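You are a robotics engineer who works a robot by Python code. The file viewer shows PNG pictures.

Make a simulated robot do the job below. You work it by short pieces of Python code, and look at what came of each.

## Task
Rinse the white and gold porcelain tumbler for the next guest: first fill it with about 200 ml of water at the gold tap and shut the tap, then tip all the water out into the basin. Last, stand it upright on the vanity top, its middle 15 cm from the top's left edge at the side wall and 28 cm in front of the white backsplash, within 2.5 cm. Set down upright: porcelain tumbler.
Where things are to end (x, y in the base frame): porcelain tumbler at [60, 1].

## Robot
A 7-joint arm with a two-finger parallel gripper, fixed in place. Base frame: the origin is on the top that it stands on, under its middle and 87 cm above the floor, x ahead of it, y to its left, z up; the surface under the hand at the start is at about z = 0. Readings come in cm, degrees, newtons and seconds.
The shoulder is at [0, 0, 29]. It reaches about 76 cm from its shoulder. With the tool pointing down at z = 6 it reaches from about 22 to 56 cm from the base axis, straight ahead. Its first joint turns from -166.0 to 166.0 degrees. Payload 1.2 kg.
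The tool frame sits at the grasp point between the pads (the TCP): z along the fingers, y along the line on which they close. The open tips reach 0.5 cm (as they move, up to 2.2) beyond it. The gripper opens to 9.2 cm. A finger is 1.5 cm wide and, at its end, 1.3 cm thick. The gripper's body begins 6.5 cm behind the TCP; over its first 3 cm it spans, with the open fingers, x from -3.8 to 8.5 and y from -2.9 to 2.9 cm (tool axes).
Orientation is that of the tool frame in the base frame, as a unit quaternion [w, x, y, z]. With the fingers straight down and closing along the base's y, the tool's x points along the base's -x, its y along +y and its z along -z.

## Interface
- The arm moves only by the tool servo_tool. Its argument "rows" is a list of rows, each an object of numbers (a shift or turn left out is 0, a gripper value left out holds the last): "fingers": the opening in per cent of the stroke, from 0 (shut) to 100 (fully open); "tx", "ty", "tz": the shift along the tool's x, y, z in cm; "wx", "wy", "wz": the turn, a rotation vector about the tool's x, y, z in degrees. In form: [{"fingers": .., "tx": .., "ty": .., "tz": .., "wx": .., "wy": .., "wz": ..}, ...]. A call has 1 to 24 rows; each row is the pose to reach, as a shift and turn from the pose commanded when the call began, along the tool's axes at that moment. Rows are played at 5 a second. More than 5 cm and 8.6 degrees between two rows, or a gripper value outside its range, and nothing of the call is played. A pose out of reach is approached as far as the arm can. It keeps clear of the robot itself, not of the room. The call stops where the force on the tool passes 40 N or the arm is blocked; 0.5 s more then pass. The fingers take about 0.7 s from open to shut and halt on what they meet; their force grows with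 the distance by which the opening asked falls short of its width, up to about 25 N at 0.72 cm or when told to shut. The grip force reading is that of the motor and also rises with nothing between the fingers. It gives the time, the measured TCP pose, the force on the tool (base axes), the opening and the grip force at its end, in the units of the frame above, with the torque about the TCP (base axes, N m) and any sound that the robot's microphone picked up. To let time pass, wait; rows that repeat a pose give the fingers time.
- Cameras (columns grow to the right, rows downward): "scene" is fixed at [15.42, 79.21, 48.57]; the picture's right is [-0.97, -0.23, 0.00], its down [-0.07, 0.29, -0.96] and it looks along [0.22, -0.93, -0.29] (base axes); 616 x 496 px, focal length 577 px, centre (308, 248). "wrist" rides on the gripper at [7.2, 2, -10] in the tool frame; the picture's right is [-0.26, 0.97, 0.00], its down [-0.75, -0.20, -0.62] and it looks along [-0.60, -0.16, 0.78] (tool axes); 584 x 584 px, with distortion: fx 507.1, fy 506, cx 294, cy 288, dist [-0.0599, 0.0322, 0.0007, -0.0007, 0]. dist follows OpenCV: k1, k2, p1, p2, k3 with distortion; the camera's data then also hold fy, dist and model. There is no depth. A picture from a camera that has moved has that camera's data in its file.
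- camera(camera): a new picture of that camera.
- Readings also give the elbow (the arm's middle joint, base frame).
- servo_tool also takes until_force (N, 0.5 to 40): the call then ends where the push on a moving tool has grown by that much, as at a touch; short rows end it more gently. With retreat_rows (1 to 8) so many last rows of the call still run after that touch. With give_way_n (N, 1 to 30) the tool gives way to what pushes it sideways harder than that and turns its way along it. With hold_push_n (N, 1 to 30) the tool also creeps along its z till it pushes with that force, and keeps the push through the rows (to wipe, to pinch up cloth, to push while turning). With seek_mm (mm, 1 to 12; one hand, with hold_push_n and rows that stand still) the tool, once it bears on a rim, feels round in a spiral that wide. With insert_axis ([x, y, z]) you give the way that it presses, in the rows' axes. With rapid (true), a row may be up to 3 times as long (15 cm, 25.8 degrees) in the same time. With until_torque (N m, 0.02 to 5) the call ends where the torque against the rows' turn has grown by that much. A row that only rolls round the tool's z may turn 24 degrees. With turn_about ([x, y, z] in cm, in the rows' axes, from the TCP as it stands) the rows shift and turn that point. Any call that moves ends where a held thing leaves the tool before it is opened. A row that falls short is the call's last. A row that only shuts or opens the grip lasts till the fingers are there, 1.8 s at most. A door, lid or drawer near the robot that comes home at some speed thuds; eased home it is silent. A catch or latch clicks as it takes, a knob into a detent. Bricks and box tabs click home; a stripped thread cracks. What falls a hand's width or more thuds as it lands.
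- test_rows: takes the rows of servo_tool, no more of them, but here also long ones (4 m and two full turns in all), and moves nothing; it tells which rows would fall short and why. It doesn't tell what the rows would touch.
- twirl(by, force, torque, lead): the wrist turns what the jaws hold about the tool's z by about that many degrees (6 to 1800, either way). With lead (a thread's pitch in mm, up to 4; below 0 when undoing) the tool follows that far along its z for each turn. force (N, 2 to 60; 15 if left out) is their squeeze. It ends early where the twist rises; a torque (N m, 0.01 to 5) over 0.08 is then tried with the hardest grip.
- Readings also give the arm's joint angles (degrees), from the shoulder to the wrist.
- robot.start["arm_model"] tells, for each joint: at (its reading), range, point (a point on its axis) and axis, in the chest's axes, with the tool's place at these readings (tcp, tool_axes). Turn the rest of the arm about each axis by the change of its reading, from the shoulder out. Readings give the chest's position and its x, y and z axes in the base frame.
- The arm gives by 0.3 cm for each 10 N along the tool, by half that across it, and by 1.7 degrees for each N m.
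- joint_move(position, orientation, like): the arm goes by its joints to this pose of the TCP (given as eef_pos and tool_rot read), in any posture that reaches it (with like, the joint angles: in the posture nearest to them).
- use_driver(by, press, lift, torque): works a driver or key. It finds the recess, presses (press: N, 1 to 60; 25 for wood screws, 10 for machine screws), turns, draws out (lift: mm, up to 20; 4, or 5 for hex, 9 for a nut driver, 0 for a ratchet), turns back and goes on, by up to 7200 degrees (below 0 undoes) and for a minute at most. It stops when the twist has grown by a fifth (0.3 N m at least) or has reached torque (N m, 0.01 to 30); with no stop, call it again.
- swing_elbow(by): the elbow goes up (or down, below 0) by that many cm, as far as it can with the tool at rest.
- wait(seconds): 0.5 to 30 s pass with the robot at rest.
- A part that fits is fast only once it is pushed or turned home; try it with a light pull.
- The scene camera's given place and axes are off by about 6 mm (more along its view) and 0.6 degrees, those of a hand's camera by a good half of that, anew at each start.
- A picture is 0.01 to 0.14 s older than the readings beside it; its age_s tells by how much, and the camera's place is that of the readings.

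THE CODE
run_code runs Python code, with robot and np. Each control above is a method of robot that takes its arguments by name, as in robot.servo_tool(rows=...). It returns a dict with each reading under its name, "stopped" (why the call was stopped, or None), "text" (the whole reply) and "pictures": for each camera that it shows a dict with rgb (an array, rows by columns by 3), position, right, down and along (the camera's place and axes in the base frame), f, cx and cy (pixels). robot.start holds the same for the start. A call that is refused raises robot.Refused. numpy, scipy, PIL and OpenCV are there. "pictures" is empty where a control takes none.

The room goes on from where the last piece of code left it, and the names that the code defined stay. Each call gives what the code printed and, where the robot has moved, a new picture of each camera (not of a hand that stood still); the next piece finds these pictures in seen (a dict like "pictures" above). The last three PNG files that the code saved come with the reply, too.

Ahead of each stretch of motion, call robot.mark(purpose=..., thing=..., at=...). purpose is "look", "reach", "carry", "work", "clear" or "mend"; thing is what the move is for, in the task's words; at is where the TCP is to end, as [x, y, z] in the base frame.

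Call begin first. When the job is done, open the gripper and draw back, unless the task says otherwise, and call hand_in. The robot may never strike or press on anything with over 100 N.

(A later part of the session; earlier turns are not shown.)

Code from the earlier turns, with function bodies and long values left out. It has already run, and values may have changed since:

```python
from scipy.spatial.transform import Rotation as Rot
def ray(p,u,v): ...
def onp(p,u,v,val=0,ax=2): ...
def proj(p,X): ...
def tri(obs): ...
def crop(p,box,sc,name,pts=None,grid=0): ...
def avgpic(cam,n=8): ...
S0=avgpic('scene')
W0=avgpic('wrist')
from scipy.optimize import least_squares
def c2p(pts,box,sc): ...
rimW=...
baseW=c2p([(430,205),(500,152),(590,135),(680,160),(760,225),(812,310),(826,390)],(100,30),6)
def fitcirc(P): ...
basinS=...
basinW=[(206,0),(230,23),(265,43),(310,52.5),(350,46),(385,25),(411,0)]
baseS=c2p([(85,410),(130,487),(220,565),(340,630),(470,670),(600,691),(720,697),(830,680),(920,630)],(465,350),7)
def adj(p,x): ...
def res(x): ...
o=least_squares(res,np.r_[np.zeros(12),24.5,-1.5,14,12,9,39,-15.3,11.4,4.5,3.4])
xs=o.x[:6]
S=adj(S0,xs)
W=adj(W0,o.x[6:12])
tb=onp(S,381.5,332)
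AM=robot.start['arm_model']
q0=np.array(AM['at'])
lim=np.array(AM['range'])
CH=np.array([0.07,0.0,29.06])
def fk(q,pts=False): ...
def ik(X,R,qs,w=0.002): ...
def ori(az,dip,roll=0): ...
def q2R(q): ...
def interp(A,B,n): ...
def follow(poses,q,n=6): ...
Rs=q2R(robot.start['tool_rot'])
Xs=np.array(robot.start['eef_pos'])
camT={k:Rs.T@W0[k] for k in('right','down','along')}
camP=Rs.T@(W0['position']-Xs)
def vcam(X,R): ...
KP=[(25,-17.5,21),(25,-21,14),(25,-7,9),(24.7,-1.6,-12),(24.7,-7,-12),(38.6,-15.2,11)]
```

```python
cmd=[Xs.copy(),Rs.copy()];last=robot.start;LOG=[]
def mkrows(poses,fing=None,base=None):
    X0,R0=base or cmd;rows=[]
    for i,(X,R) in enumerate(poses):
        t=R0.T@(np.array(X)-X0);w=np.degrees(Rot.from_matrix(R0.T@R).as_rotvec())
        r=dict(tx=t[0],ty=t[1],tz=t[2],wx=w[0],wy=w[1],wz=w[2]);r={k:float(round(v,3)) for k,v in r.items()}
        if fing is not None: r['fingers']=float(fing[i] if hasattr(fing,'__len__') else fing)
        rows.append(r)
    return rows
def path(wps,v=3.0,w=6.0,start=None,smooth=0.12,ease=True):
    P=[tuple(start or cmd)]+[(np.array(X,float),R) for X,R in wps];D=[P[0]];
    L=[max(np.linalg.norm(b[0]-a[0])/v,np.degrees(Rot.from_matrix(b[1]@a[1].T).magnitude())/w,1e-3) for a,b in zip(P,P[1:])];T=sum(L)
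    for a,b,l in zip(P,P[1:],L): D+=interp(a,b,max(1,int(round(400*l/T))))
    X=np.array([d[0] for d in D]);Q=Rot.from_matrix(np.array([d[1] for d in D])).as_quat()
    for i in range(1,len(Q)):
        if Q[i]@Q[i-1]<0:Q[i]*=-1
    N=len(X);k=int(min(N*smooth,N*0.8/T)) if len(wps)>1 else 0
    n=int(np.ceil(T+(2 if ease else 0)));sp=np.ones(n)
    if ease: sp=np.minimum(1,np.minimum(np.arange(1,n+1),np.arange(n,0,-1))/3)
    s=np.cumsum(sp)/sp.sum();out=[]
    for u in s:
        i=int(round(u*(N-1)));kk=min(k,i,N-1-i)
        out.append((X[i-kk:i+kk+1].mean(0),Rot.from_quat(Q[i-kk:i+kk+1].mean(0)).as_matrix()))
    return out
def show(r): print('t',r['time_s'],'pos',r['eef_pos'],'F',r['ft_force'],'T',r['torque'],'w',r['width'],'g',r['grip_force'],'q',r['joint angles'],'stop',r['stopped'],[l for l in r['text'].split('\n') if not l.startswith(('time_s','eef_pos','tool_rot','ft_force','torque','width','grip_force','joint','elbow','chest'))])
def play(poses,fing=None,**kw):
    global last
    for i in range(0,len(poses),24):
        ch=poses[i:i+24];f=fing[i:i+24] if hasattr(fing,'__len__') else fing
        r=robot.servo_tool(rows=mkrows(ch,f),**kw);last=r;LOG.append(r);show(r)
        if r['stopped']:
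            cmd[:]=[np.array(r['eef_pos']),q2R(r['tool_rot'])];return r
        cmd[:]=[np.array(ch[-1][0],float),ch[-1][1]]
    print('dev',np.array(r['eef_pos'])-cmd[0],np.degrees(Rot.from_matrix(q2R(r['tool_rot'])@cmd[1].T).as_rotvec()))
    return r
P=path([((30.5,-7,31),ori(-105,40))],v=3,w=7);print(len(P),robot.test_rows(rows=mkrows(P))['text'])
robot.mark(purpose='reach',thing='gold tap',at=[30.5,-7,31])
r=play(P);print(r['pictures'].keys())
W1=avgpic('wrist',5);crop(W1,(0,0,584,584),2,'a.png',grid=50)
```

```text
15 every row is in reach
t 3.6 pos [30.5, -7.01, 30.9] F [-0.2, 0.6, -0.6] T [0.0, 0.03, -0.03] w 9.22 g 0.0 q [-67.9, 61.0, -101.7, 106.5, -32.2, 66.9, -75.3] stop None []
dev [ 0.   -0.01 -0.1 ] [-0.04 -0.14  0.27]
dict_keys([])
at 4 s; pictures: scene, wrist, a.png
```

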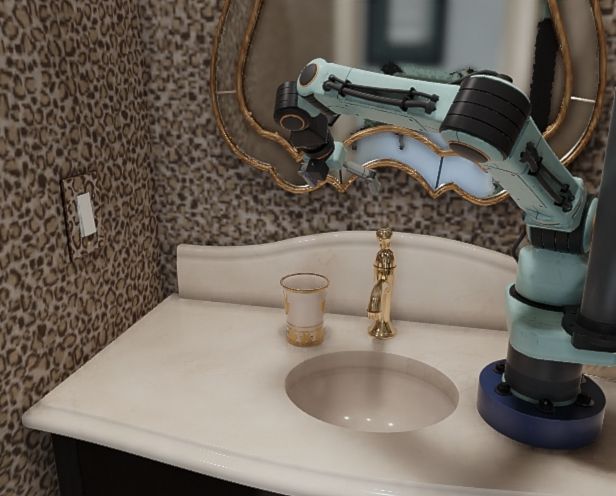

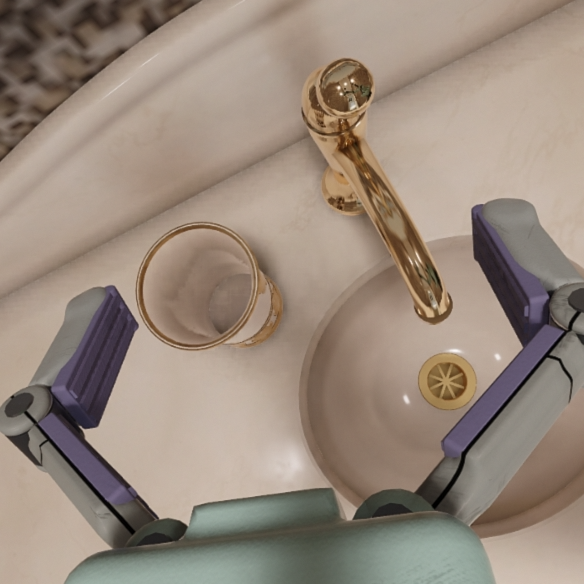

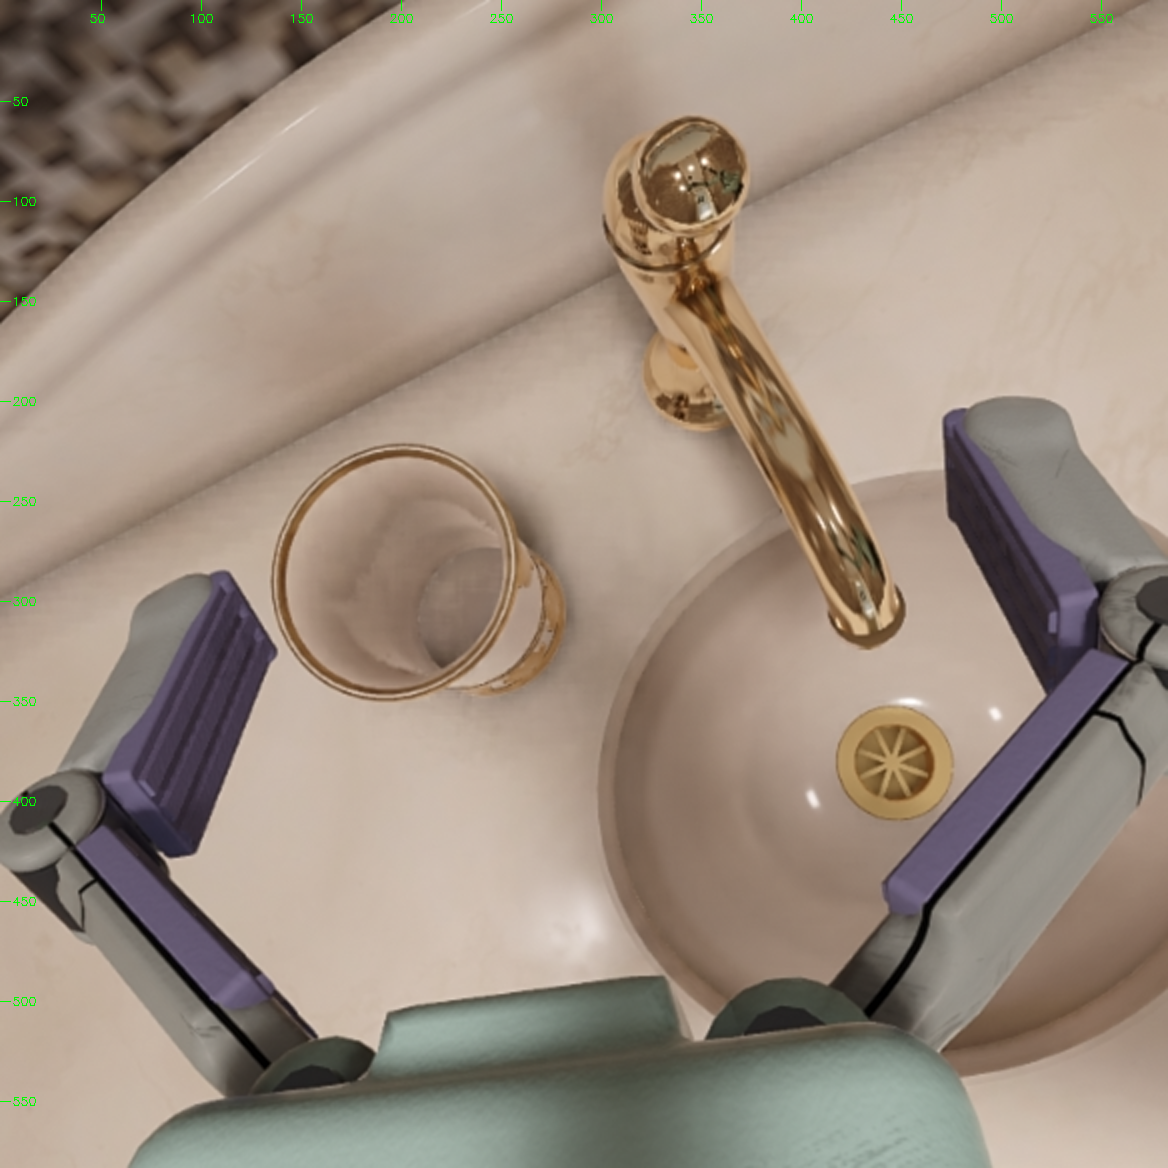

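```python
crop(W1,(280,45,400,165),9,'a.png',grid=10)
g=W1['rgb'].astype(float);g=np.clip((g-[130,110,95])*3.2,0,255)
crop(g,(290,225,584,545),3.5,'b.png',grid=20)
crop(W1,(125,210,295,360),6,'c.png',grid=10)
print(W1['position'])
print('knob',tri([(W1,345.5,86),(S,383.8,233)]))
print('collar',tri([(W1,433,304),(S,373.7,309.7)]))
print('ring',tri([(W1,333.5,104),(S,384.3,264)]))
print('base',onp(W1,348,187),onp(W1,321,187))
for z in(-8,-10,-12,-14,-16): print(z,onp(W1,447,381,z),np.linalg.norm(onp(W1,418,381,z)-onp(W1,476,381,z)))
print([onp(W1,*uv) for uv in[(0,298),(200,189),(400,88),(570,2)]])
```

```text
[29.35 -3.47 42.9 ]
knob (array([ 25.18, -17.09,  20.7 ]), [0.19, 0.19])
collar (array([25.28, -6.8 , 10.77]), [0.2, 0.2])
ring (array([ 25.17, -20.5 ,  13.9 ]), [0.18, 0.18])
base [ 25.86 -20.54   0.  ] [ 28.   -21.73  -0.  ]
-8 [25.46 -1.48 -8.  ] 5.3885525338440186
-10 [ 25.3  -1.4 -10. ] 5.600283478199381
-12 [ 25.15  -1.33 -12.  ] 5.812014422554745
-14 [ 25.    -1.25 -14.  ] 6.023745366910111
-16 [ 24.85  -1.17 -16.  ] 6.235476311265472
[array([ 61.74, -27.28,   0.  ]), array([ 38.25, -27.29,   0.  ]), array([ 17.47, -26.85,   0.  ]), array([  0.79, -26.63,   0.  ])]
at 4 s; pictures: a.png, b.png, c.png
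```

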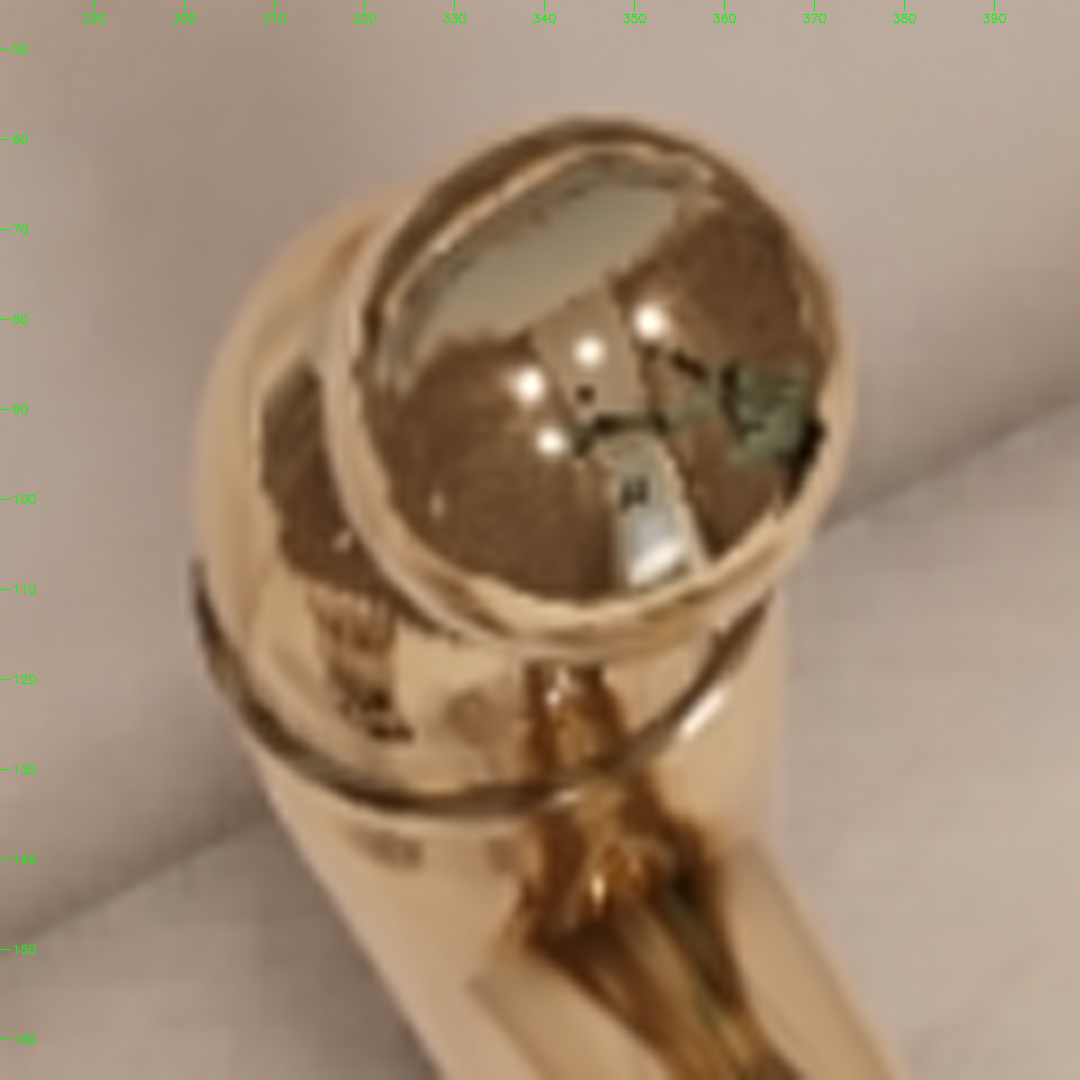

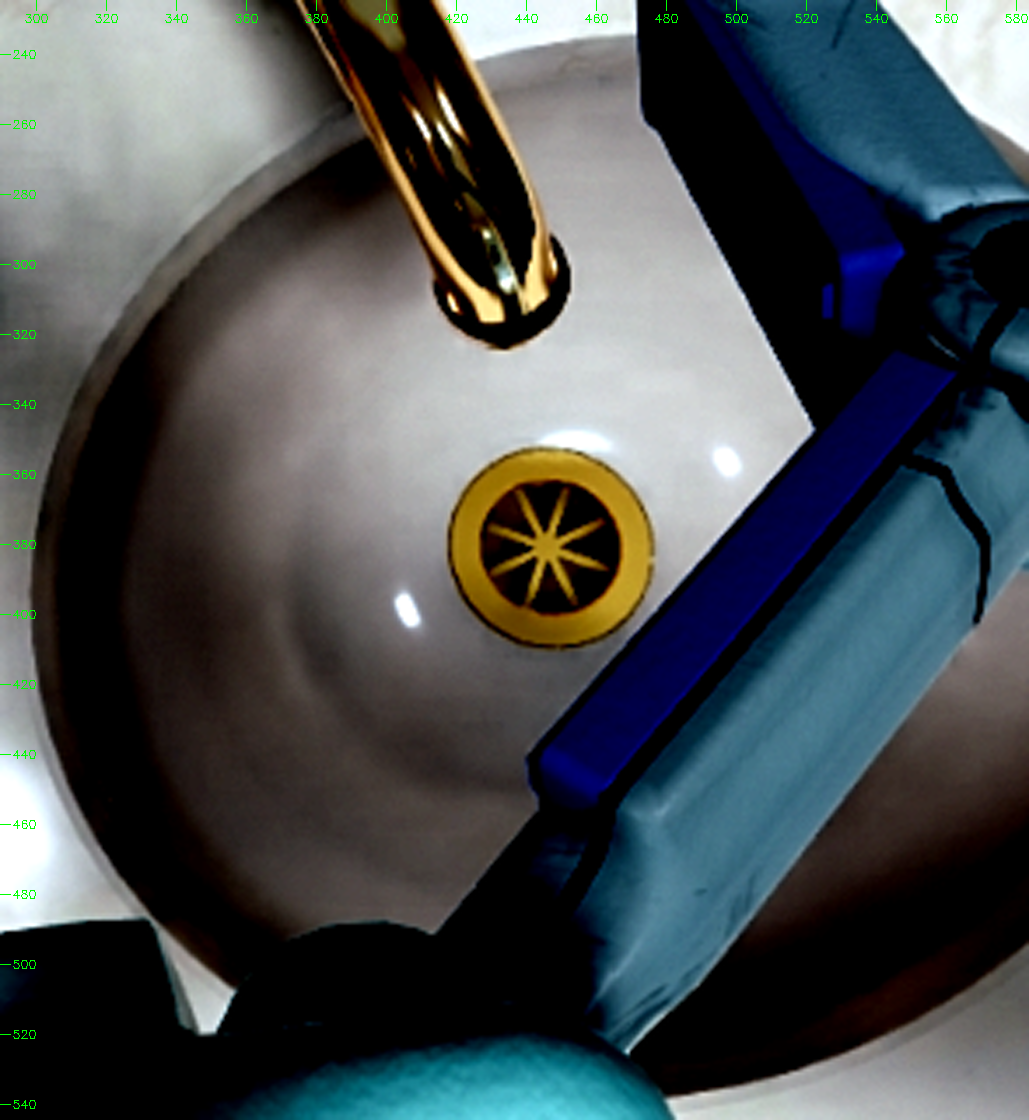

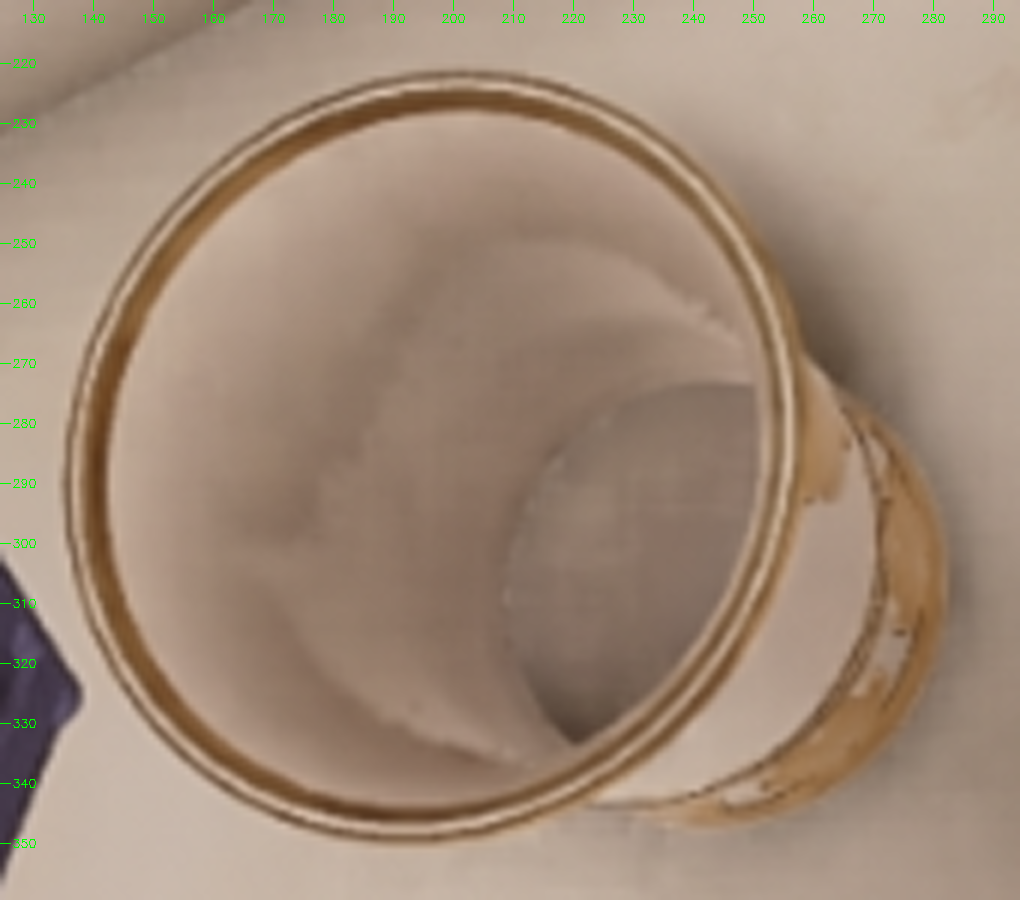

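```python
rimW1=c2p([(64,480),(90,330),(170,200),(300,105),(460,70),(600,100),(720,195),(785,315),(801,430),(775,575),(690,720),(560,812),(410,845),(270,812),(150,722),(85,610)],(125,210),6)
baseW1=c2p([(870,410),(925,480),(949,580),(928,680),(870,760),(790,812),(710,827)],(125,210),6)
basinW1=c2p([(32,600),(50,450),(110,310),(200,200),(330,107),(500,47),(620,35),(60,760),(130,885),(210,975),(700,1095),(850,1060),(1000,985)],(290,225),3.5)
def adjw(p,x):
    R=np.c_[p['right'],p['down'],p['along']];return adj(p,np.r_[R@x[:3],R@x[3:6]])
def res(x):
    S=adj(S0,x[:6]);W=adjw(W0,x[6:12]);V=adjw(W1,x[6:12]);bx,by,a,b,rb,cx,cy,h,rr,r0,ys=x[12:]
    r=list(x[:3]/.6)+list(x[3:6]/.5)+list(x[6:9]/.25)+list(x[9:12]/.3)
    r+=list((proj(S,[34.16,-9.49,37.8])[0]-[324,136])/1)+list((proj(S,[34.16,0.3,37.8])[0]-[308,144.7])/1)
    for uv in baseS: r.append((np.linalg.norm(onp(S,*uv)[:2])-rb)/.2)
    for C,L in((S,basinS),(W,basinW),(V,basinW1)):
        for uv in L:
            P=onp(C,*uv);r.append((np.hypot((P[0]-bx)/a,(P[1]-by)/b)-1)*12/.15)
    for C,L,M in((W,rimW,baseW),(V,rimW1,baseW1)):
        for uv in L: r.append((np.linalg.norm(onp(C,*uv,h-.1)[:2]-[cx,cy])-rr)/.1)
        for uv in M: r.append((np.linalg.norm(onp(C,*uv,.3)[:2]-[cx,cy])-r0)/.1)
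    t=np.linspace(0,2*np.pi,200)
    q=proj(S,np.c_[cx+rr*np.cos(t),cy+rr*np.sin(t),0*t+h-.1]);r+=[(q[:,0].min()-279.5)/.5,(q[:,0].max()-329.2)/.5,(q[:,1].min()-272.5)/.5,(q[:,1].max()-290.7)/.7]
    q=proj(S,np.c_[cx+r0*np.cos(t),cy+r0*np.sin(t),0*t+.1]);r+=[(q[:,0].min()-285.7)/.5,(q[:,0].max()-323.4)/.5,(q[:,1].max()-346.6)/.5]
    r+=list((onp(S,172.5,292.5)-onp(W,197,362))[:2]/.6)+list((onp(S,178.7,297.5)-onp(W,199,345))[:2]/.6)
    for C,L in((V,[(0,298),(200,189),(400,88),(570,2)]),(W,[(199,345),(100,150),(60,75)]),(S,[(178.7,297.5),(480,328)])):
        for uv in L:r.append((onp(C,*uv)[1]-ys)/.25)
    for A,B in(((345.5,86),(383.8,233)),((433,304),(373.7,309.7)),((333.5,104),(384.3,264))):
        o1,d1=ray(V,*A);o2,d2=ray(S,*B);n=np.cross(d1,d2);r.append((o1-o2)@n/np.linalg.norm(n)/.1)
    return r
o=least_squares(res,np.r_[np.zeros(12),24.5,-1.5,14,12,9,39,-15.3,11.4,4.5,3.4,-27]);print(o.x,o.cost)
xs=o.x[:6];xw=o.x[6:12];S=adj(S0,xs);W=adjw(W0,xw);V=adjw(W1,xw)
print('knob',tri([(V,345.5,86),(S,383.8,233)]))
print('collar',tri([(V,433,304),(S,373.7,309.7)]))
print('ring',tri([(V,333.5,104),(S,384.3,264)]))
print('base',onp(V,348,187),onp(S,381.5,332))
for z in(-10,-12,-14,-16): print(z,onp(V,447,381,z))
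print('edge',[onp(W,*uv) for uv in[(197,362),(495,306)]],[onp(S,*uv) for uv in[(172.5,292.5),(100,352),(35,405)]])
for C,uv in((W,(353,62)),(V,(290,467))):
    p=onp(C,*uv);d=ray(C,*uv)[1]*[1,1,-1];print(p,[p+d/d[2]*h for h in(100,160,200)])
for uv in[(346.5,417.7),(368.5,419.5),(390.6,424.2)]: print([onp(S,*uv,z) for z in(-10,-12,-14)])
for uv in[(405,398),(455,350),(497,356),(372,395),(430,452)]: print([onp(V,*uv,z) for z in(-12,-14)])
```

```text
[  0.01  -0.45  -0.16   0.56   0.31   0.39   0.2   -0.21  -0.1    0.27
  -0.07  -0.36  24.66  -1.7   13.58  11.93   8.33  38.58 -15.1   11.51
   4.46   3.5  -27.46] 26.356873346719063
knob (array([ 25.07, -17.35,  20.72]), [0.01, 0.01])
collar (array([25.11, -7.05, 10.73]), [0.0, 0.0])
ring (array([ 25.07, -20.83,  13.88]), [0.01, 0.01])
base [ 25.55 -20.94   0.  ] [ 25.07 -21.4    0.  ]
-10 [ 24.88  -1.78 -10.  ]
-12 [ 24.72  -1.72 -12.  ]
-14 [ 24.56  -1.65 -14.  ]
-16 [ 24.4   -1.58 -16.  ]
edge [array([ 72.9, -29.1,   0. ]), array([72.9 , 10.99,  0.  ])] [array([ 72.54, -30.12,   0.  ]), array([72.35, -1.47,  0.  ]), array([72.3 , 15.62,  0.  ])]
[39.73 -0.8   0.  ] [array([ 66.78,   2.82, 100.  ]), array([ 83.,   5., 160.]), array([ 93.82,   6.45, 200.  ])]
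[40.38 -1.05  0.  ] [array([ 66.69,   4.76, 100.  ]), array([ 82.47,   8.24, 160.  ]), array([ 93.  ,  10.56, 200.  ])]
[array([ 29.05,  -6.93, -10.  ]), array([ 29.51,  -9.86, -12.  ]), array([ 29.98, -12.79, -14.  ])]
[array([ 25.26,  -7.31, -10.  ]), array([ 25.6 , -10.25, -12.  ]), array([ 25.94, -13.2 , -14.  ])]
[array([ 21.41,  -6.85, -10.  ]), array([ 21.62,  -9.78, -12.  ]), array([ 21.82, -12.71, -14.  ])]
[array([ 29.37,  -1.93, -12.  ]), array([ 29.39,  -1.87, -14.  ])]
[array([ 22.52,  -4.21, -12.  ]), array([ 22.29,  -4.24, -14.  ])]
[array([ 19.03,  -1.88, -12.  ]), array([ 18.67,  -1.82, -14.  ])]
[array([ 32.35,  -3.62, -12.  ]), array([ 32.47,  -3.62, -14.  ])]
[array([ 29.49,   3.95, -12.  ]), array([ 29.51,   4.23, -14.  ])]
at 4 s; pictures: none, as the robot has not moved
```

```python
KN=np.array([25.05,-17.3,20.7]);Rk=ori(-90,40)
P=path([(KN-5*Rk[:,2],Rk),(KN-0.3*Rk[:,2],Rk)],v=2.2,w=5)
f=np.clip(np.linspace(100,40,len(P)),60,100)
print(len(P),robot.test_rows(rows=mkrows(P))['text'])
robot.mark(purpose='reach',thing='gold tap',at=P[-1][0].tolist())
r=play(P,f)
W2=adjw(avgpic('wrist',4),xw);S2=adj(avgpic('scene',6),xs)
crop(W2,(0,0,584,584),2,'a.png',grid=50,pts=proj(W2,[KN,cmd[0]]))
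crop(S2,(320,150,460,400),4,'b.png',grid=20)
```

```text
10 every row is in reach
t 6.1 pos [24.93, -17.12, 20.85] F [-0.3, -0.5, 0.2] T [0.02, 0.02, 0.01] w 5.45 g 0.0 q [-61.0, 71.7, -99.1, 138.9, -28.8, 18.7, -98.9] stop None []
dev [-0.12 -0.05 -0.04] [ 0.17 -0.11  0.14]
at 6 s; pictures: scene, wrist, a.png, b.png
```

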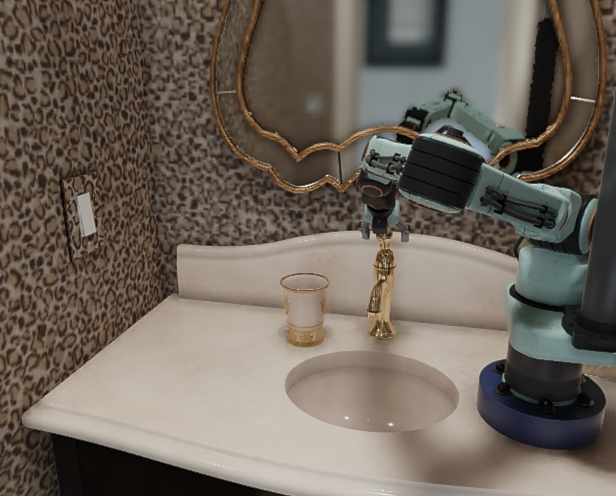

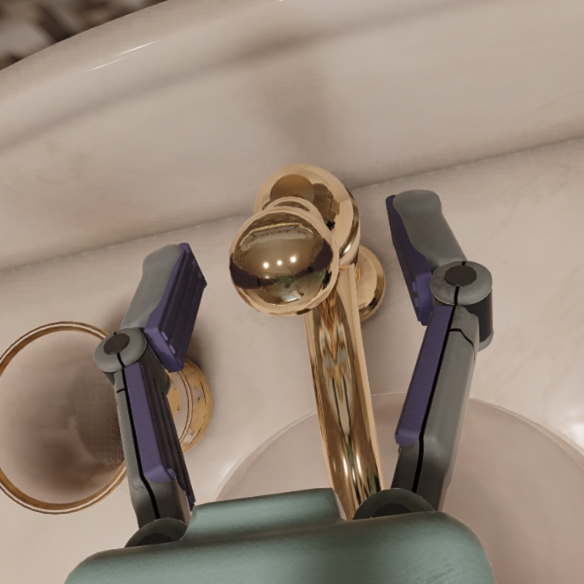

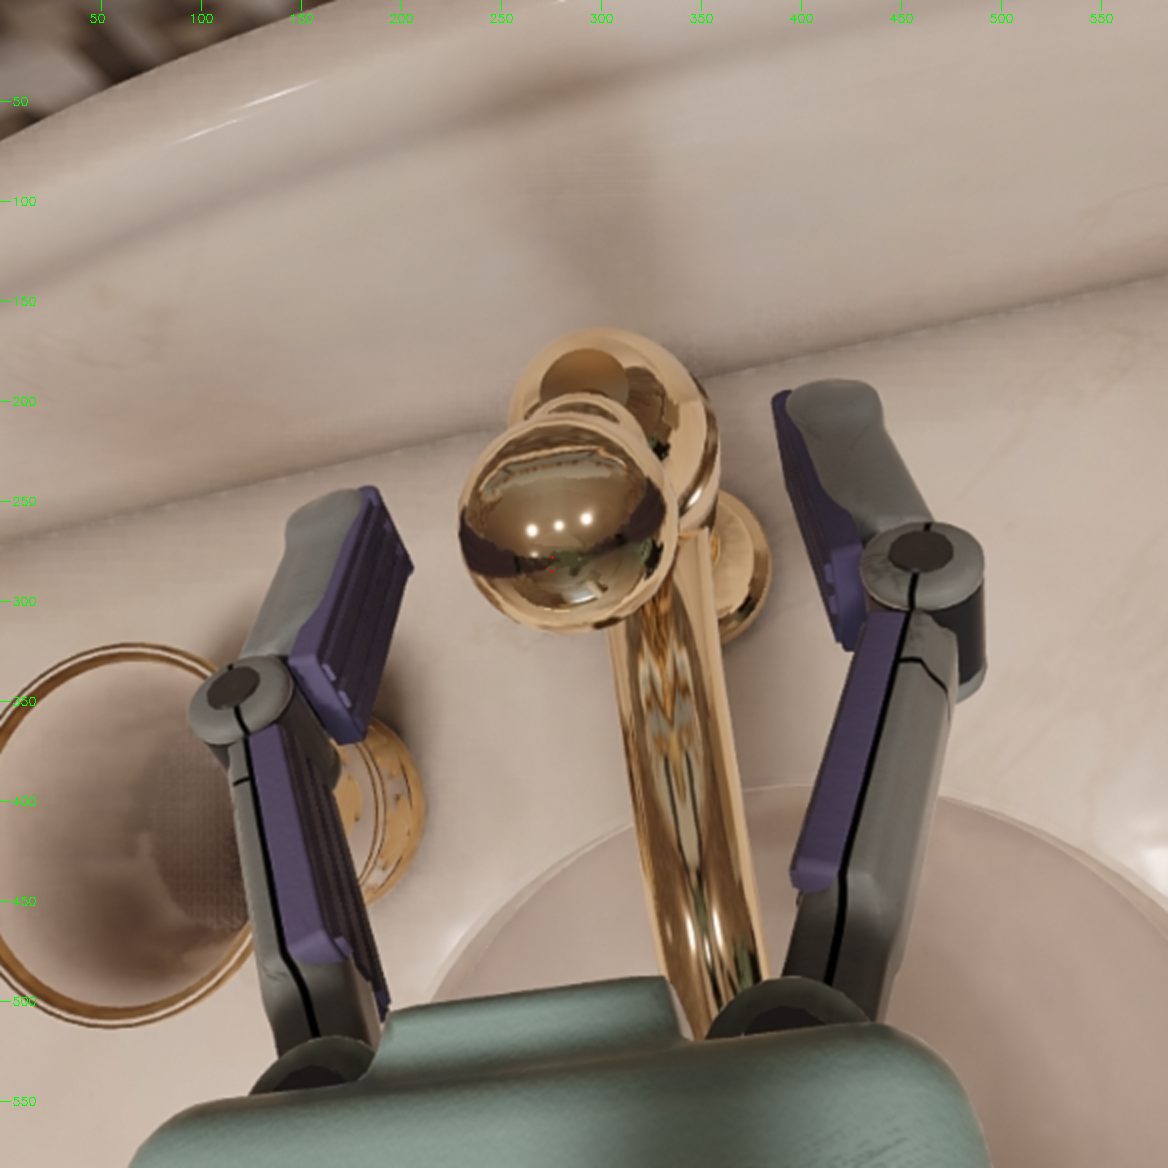

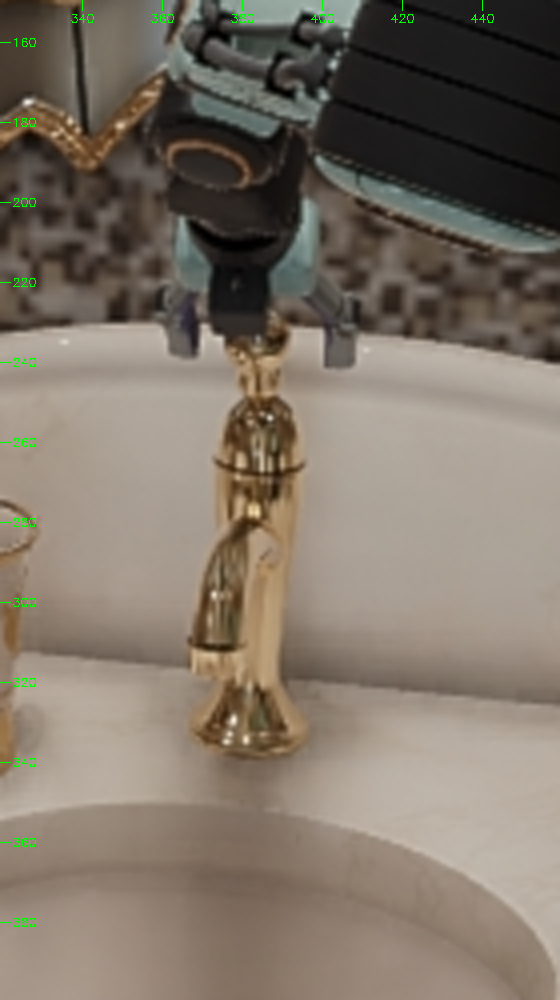

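```python
print('knob',tri([(V,345.5,86),(S,383.8,233),(W2,283.5,260)]),tri([(V,345.5,86),(W2,283.5,260)]),tri([(S,383.8,233),(W2,283.5,260)]))
print('dome top',tri([(S,384.5,249),(W2,292,195)]))
print('ring',tri([(S,384.3,264),(W2,308,224),(V,333.5,104)]))
print('neck ring',tri([(S,384.2,241),(W2,290,228)]))
crop(W2,(210,150,400,340),5.5,'a.png',grid=20)
crop(S0,(365,220,405,275),18,'b.png',grid=5)
```

```text
knob (array([ 24.98, -17.65,  20.54]), [0.17, 0.15, 0.21]) (array([ 24.93, -17.96,  19.77]), [0.04, 0.04]) (array([ 24.96, -17.76,  20.58]), [0.15, 0.15])
dome top (array([ 25.03, -21.12,  16.62]), [0.16, 0.16])
ring (array([ 24.99, -20.91,  13.81]), [0.1, 0.15, 0.07])
neck ring (array([ 24.96, -19.23,  18.69]), [0.16, 0.16])
at 6 s; pictures: a.png, b.png
```

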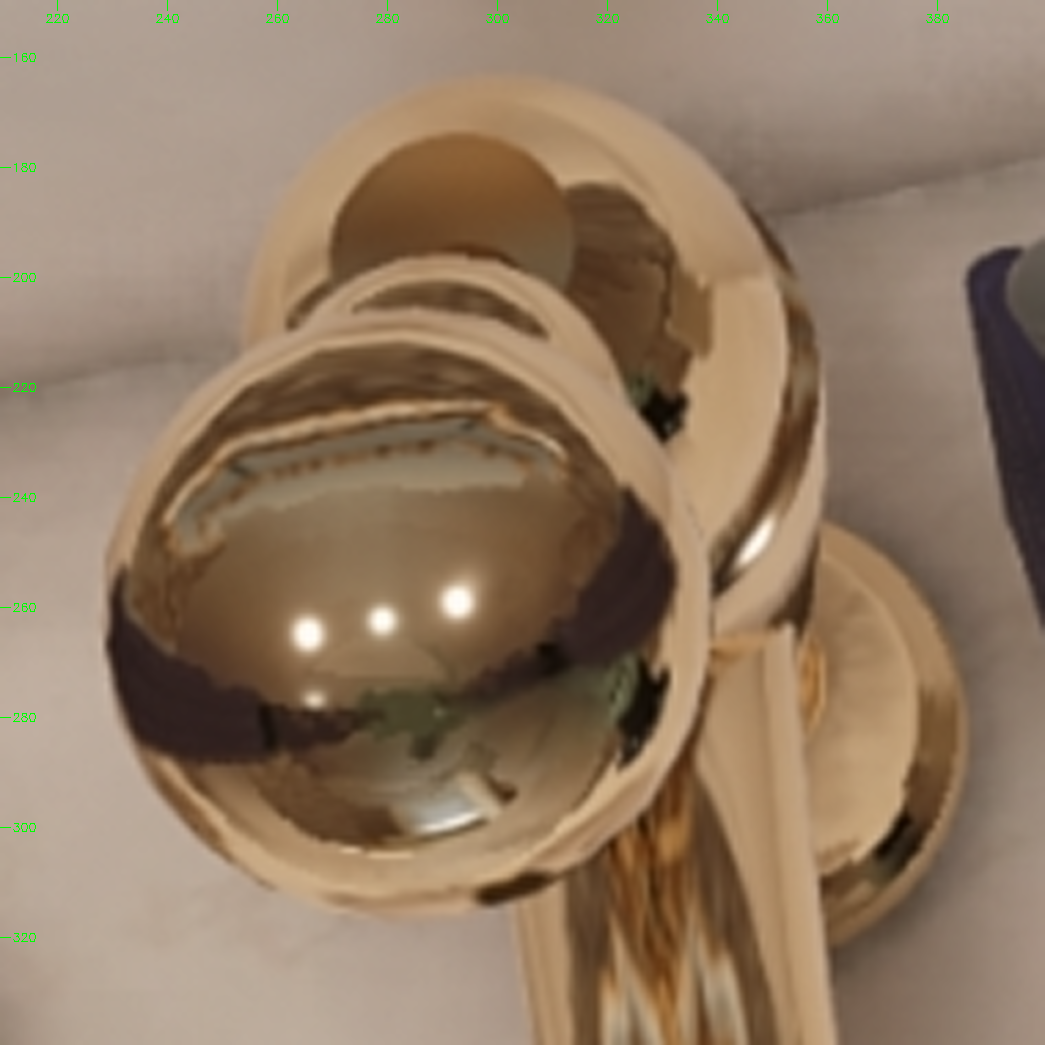

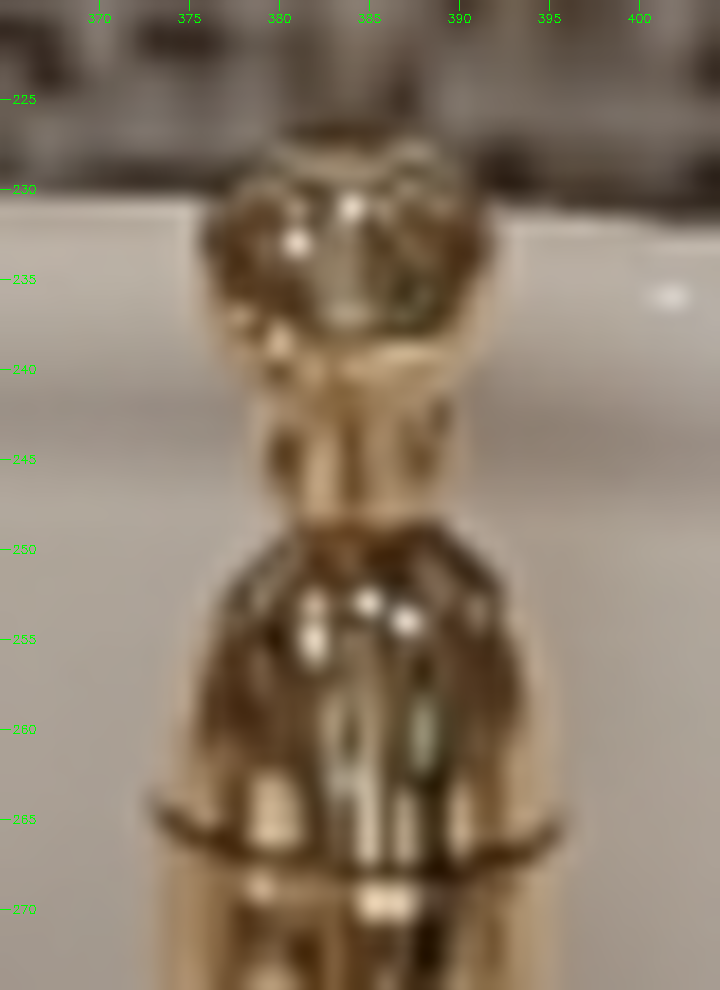

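```python
robot.mark(purpose='reach',thing='gold tap',at=cmd[0].tolist())
r=play([tuple(cmd)],25)
G0=(cmd[0].copy(),cmd[1].copy());PV=np.array([25.0,-21,16.3])
def lev(a):
    R=Rot.from_euler('x',a,degrees=True).as_matrix();return (PV+R@(G0[0]-PV),R@G0[1])
robot.mark(purpose='work',thing='gold tap',at=lev(8)[0].tolist())
r=play([lev(a) for a in(2,4,6,8)],until_force=10)
S3=robot.camera(camera='scene')['pictures']['scene'];crop(S3,(320,200,460,440),4,'b.png',grid=20)
```

```text
t 7.4 pos [24.96, -17.1, 20.86] F [0.9, 1.4, -0.2] T [0.0, 0.06, -0.01] w 2.95 g 17.6 q [-61.0, 71.7, -99.1, 138.9, -28.8, 18.7, -98.9] stop None ['mean force: [0.26, 0.18, 0.13]']
dev [-0.09 -0.03 -0.03] [ 0.13 -0.08  0.22]
t 8.8 pos [25.04, -17.78, 21.23] F [-3.1, 0.2, -2.5] T [-0.04, 0.17, -0.06] w 2.95 g 14.8 q [-55.9, 65.2, -102.1, 136.3, -33.4, 21.6, -104.4] stop None []
dev [-0.01 -0.03 -0.17] [ 0.08  0.06 -0.28]
at 9 s; pictures: scene, wrist, b.png
```

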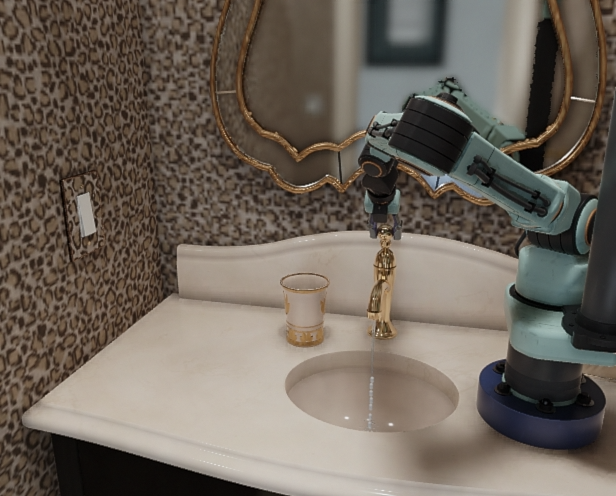

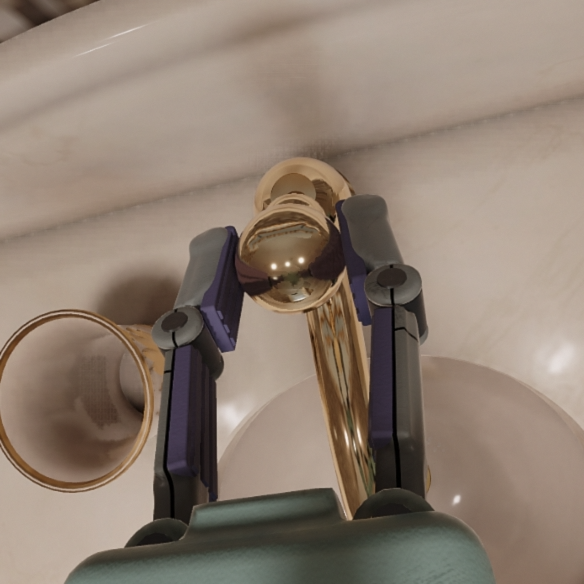

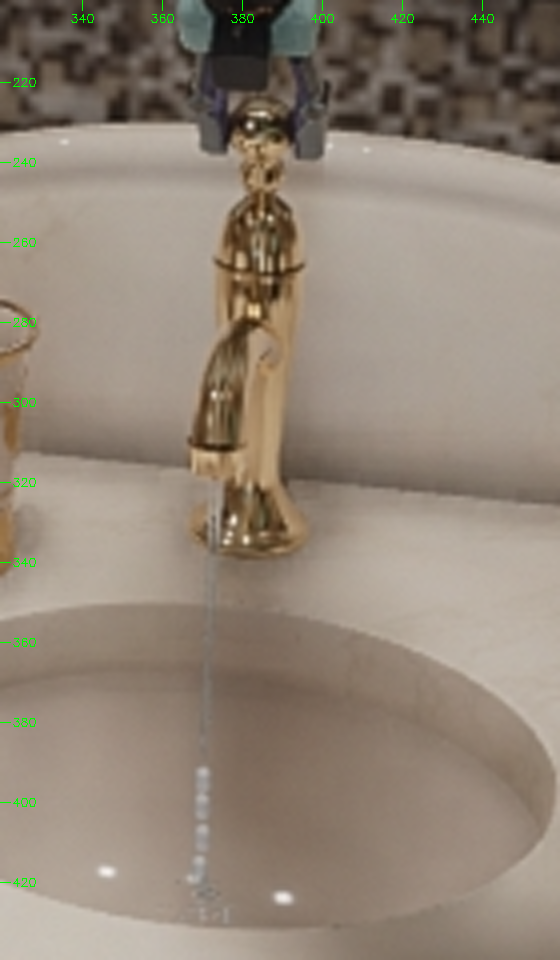

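```python
d=(S3['rgb'].astype(float)-S2['rgb'].astype(float))
for v in(341,345,355,365,375,385): print(v,(d[v-2:v+3,366:378,2]-d[v-2:v+3,366:378,0]).mean(0).round(0))
crop(S3,(350,305,400,435),9,'b.png',grid=10)
print('cup',fitcirc([onp(W2,*uv,11.4) for uv in[(0,354),(30,329),(68,321),(105,331),(0,496),(25,508),(57,514),(95,505),(125,482)]]))
CUP=np.array([38.6,-15.15,7.2]);Rg=ori(-88,25)
P=path([(cmd[0]-5*cmd[1][:,2],cmd[1]),((33,-7,20),ori(-88,35)),(CUP-8*Rg[:,2],Rg),(CUP-4*Rg[:,2],Rg)],v=2.6,w=5)
print(len(P),robot.test_rows(rows=mkrows(P))['text']);print(np.array([p[0] for p in P]))
```

```text
341 [-0. -0.  0.  1.  2.  7. 11. 12.  9.  5.  2.  1.]
345 [ 0.  0.  1.  1.  3.  8. 12. 12.  7.  3.  2.  1.]
355 [ 1.  0.  0.  1.  2.  7.  9.  8.  3.  0. -1. -0.]
365 [ 0.  0. -0.  1.  5. 10.  9.  5.  2. -0.  0.  0.]
375 [ 0.  0.  1.  3.  8. 11. 10.  6.  2.  1. -0.  0.]
385 [ 1.  0.  3.  6. 10. 10.  5.  2.  1.  0. -0.  0.]
cup (array([ 38.43, -15.27]), np.float64(4.550134115801246), np.float64(0.08681836443555067))
15 every row is in reach
[[ 25.05 -17.22  21.98]
 [ 25.05 -16.1   23.22]
 [ 25.37 -14.48  24.48]
 [ 26.58 -12.98  24.13]
 [ 28.21 -11.46  23.08]
 [ 29.84  -9.94  22.03]
 [ 31.47  -8.42  20.98]
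 [ 32.96  -7.35  19.71]
 [ 34.26  -7.21  17.78]
 [ 35.48  -7.42  15.64]
 [ 36.7   -7.62  13.49]
 [ 37.8   -7.95  11.48]
 [ 38.38  -9.32   9.96]
 [ 38.45 -10.8    9.23]
 [ 38.47 -11.53   8.89]]
at 13 s; pictures: scene, wrist, b.png
```

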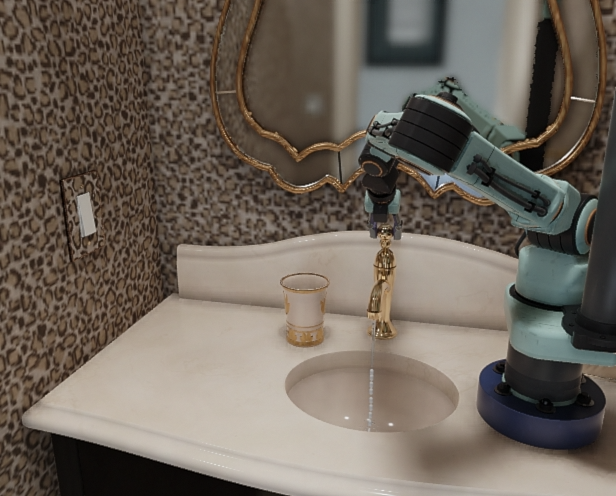

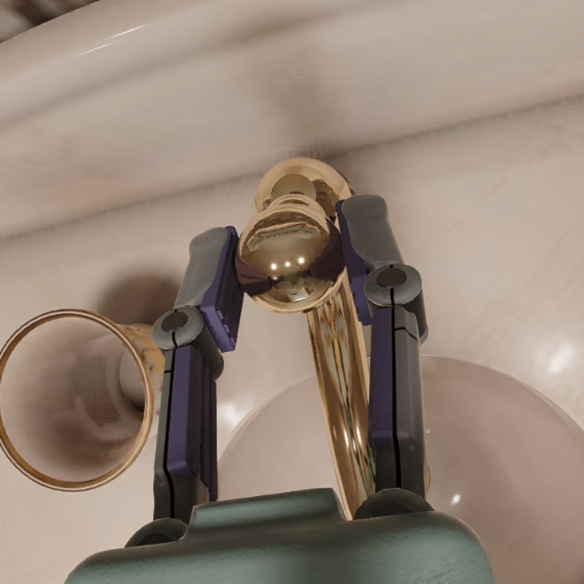

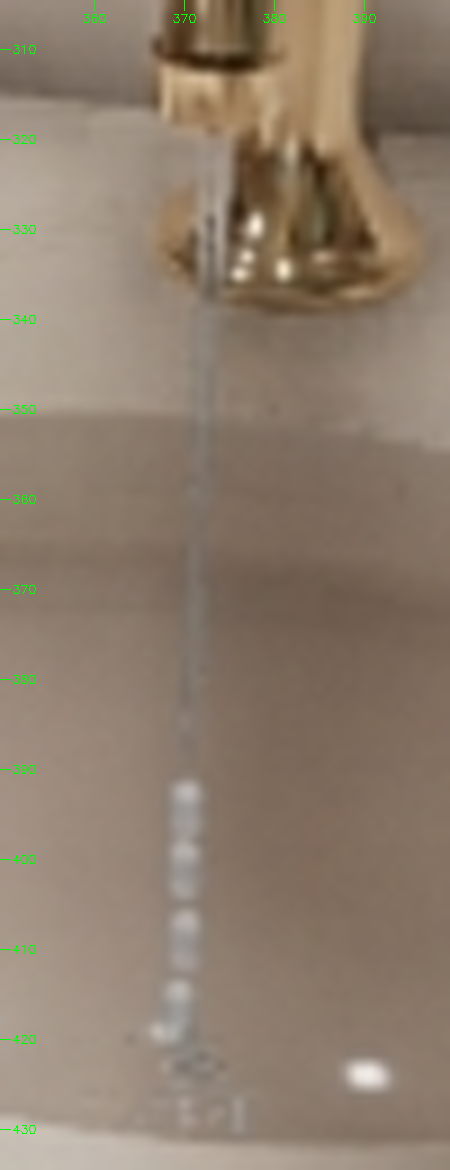

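```python
KOPEN=(cmd[0].copy(),cmd[1].copy())
CUP=np.array([38.52,-15.2,7.2])
robot.mark(purpose='clear',thing='gold tap',at=cmd[0].tolist())
play([tuple(cmd)],55)
P=path([(cmd[0]-5*cmd[1][:,2],cmd[1]),((33.5,-7,20),ori(-88,35)),(CUP-9*Rg[:,2],Rg),(CUP,Rg)],v=2.6,w=5)
robot.mark(purpose='reach',thing='porcelain tumbler',at=CUP.tolist())
r=play(P,np.clip(np.linspace(55,130,len(P)),0,100))
```

```text
t 14.2 pos [25.04, -17.83, 21.27] F [0.0, 0.7, 0.8] T [0.0, -0.03, 0.0] w 5.04 g 0.0 q [-55.7, 65.1, -102.2, 136.3, -33.5, 21.6, -104.7] stop None ['mean force: [-0.42, 0.03, -0.18]']
dev [-0.01 -0.08 -0.13] [ 0.23  0.06 -0.29]
t 18.2 pos [38.54, -15.24, 7.16] F [-0.3, 0.7, -0.6] T [-0.01, 0.05, 0.02] w 9.2 g 0.1 q [-51.5, 97.8, -74.6, 100.4, -22.7, 29.1, -60.7] stop None []
dev [ 0.02 -0.04 -0.04] [ 0.   -0.04  0.04]
at 18 s; pictures: scene, wrist
```

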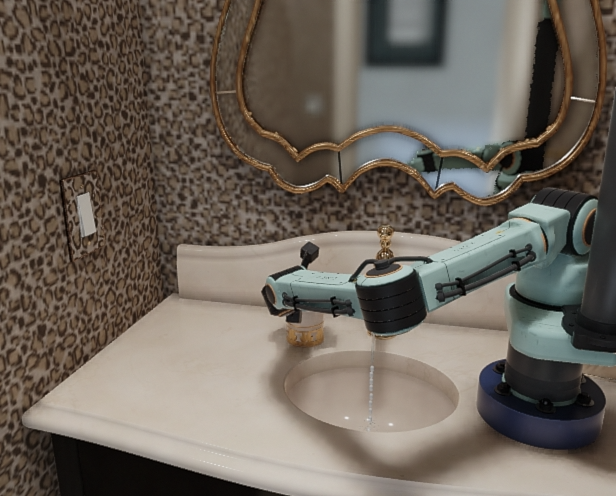

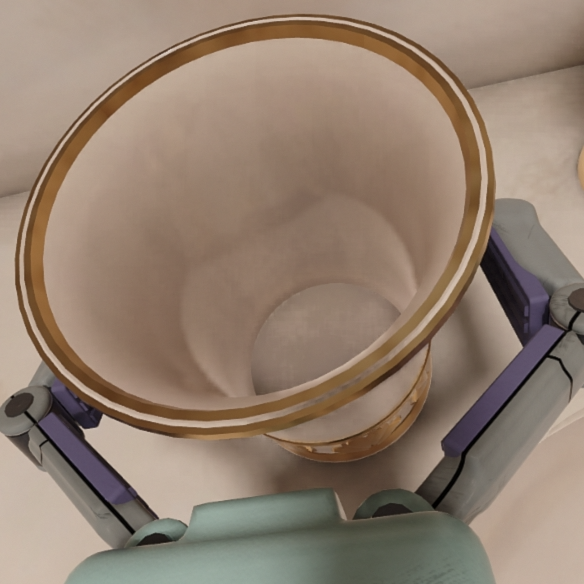

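```python
W3=adjw(seen['wrist'],xw);T3=(np.array(last['eef_pos']),q2R(last['tool_rot']))
rim3=[(14,268),(30,190),(80,113),(160,47),(240,19),(310,14),(390,33),(455,80),(488,140),(496,200),(478,272),(420,352),(340,408),(260,434),(190,438),(110,416),(45,362),(20,310)]
print([ (h,fitcirc([onp(W3,*uv,h) for uv in rim3])) for h in(11.3,)])
robot.mark(purpose='reach',thing='porcelain tumbler',at=CUP.tolist())
r=play([tuple(cmd)],60)
if 6.5<r['width']<8:
    Rf=ori(-88,25)
    P=path([((38.3,-14,9.8),Rf),((35,-3,9.8),Rf),((28,1.5,8.7),Rf),((26,1,3.1),Rf)],v=2.4)
    robot.mark(purpose='carry',thing='porcelain tumbler',at=[26,1,3.1])
    r=play(P)
    r=robot.wait(seconds=1.0);show(r);F0=r
    W4=adjw(robot.camera(camera='wrist')['pictures']['wrist'],xw);T4=(np.array(r['eef_pos']),q2R(r['tool_rot']))
    crop(W4,(0,0,584,584),2,'a.png',grid=50)
    crop(W3,(0,0,584,584),2,'b.png',grid=50)
```

```text
[(11.3, (array([ 38.52, -15.25]), np.float64(4.497667144243416), np.float64(0.060775532997814616)))]
t 18.9 pos [38.55, -15.25, 7.18] F [0.5, 0.5, 2.0] T [-0.01, 0.1, 0.03] w 7.15 g 25.3 q [-51.5, 97.8, -74.6, 100.4, -22.7, 29.2, -60.8] stop None ['mean force: [0.47, -0.34, 0.68]']
dev [ 0.03 -0.05 -0.02] [-0.04  0.    0.11]
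t 22.7 pos [25.87, 0.99, 3.06] F [-0.3, -0.1, -1.9] T [-0.01, -0.01, 0.02] w 7.75 g 24.7 q [-74.9, 80.5, -41.9, 112.6, 1.3, 44.9, -48.1] stop None []
dev [-0.13 -0.01 -0.04] [ 0.   -0.04  0.04]
t 23.7 pos [25.89, 0.99, 3.09] F [0.2, 0.7, -2.1] T [-0.01, -0.01, 0.0] w 7.75 g 24.5 q [-74.9, 80.4, -41.9, 112.6, 1.3, 45.0, -48.2] stop None ['mean force: [0.01, 0.25, -2.31]']
at 24 s; pictures: scene, wrist, a.png, b.png
```

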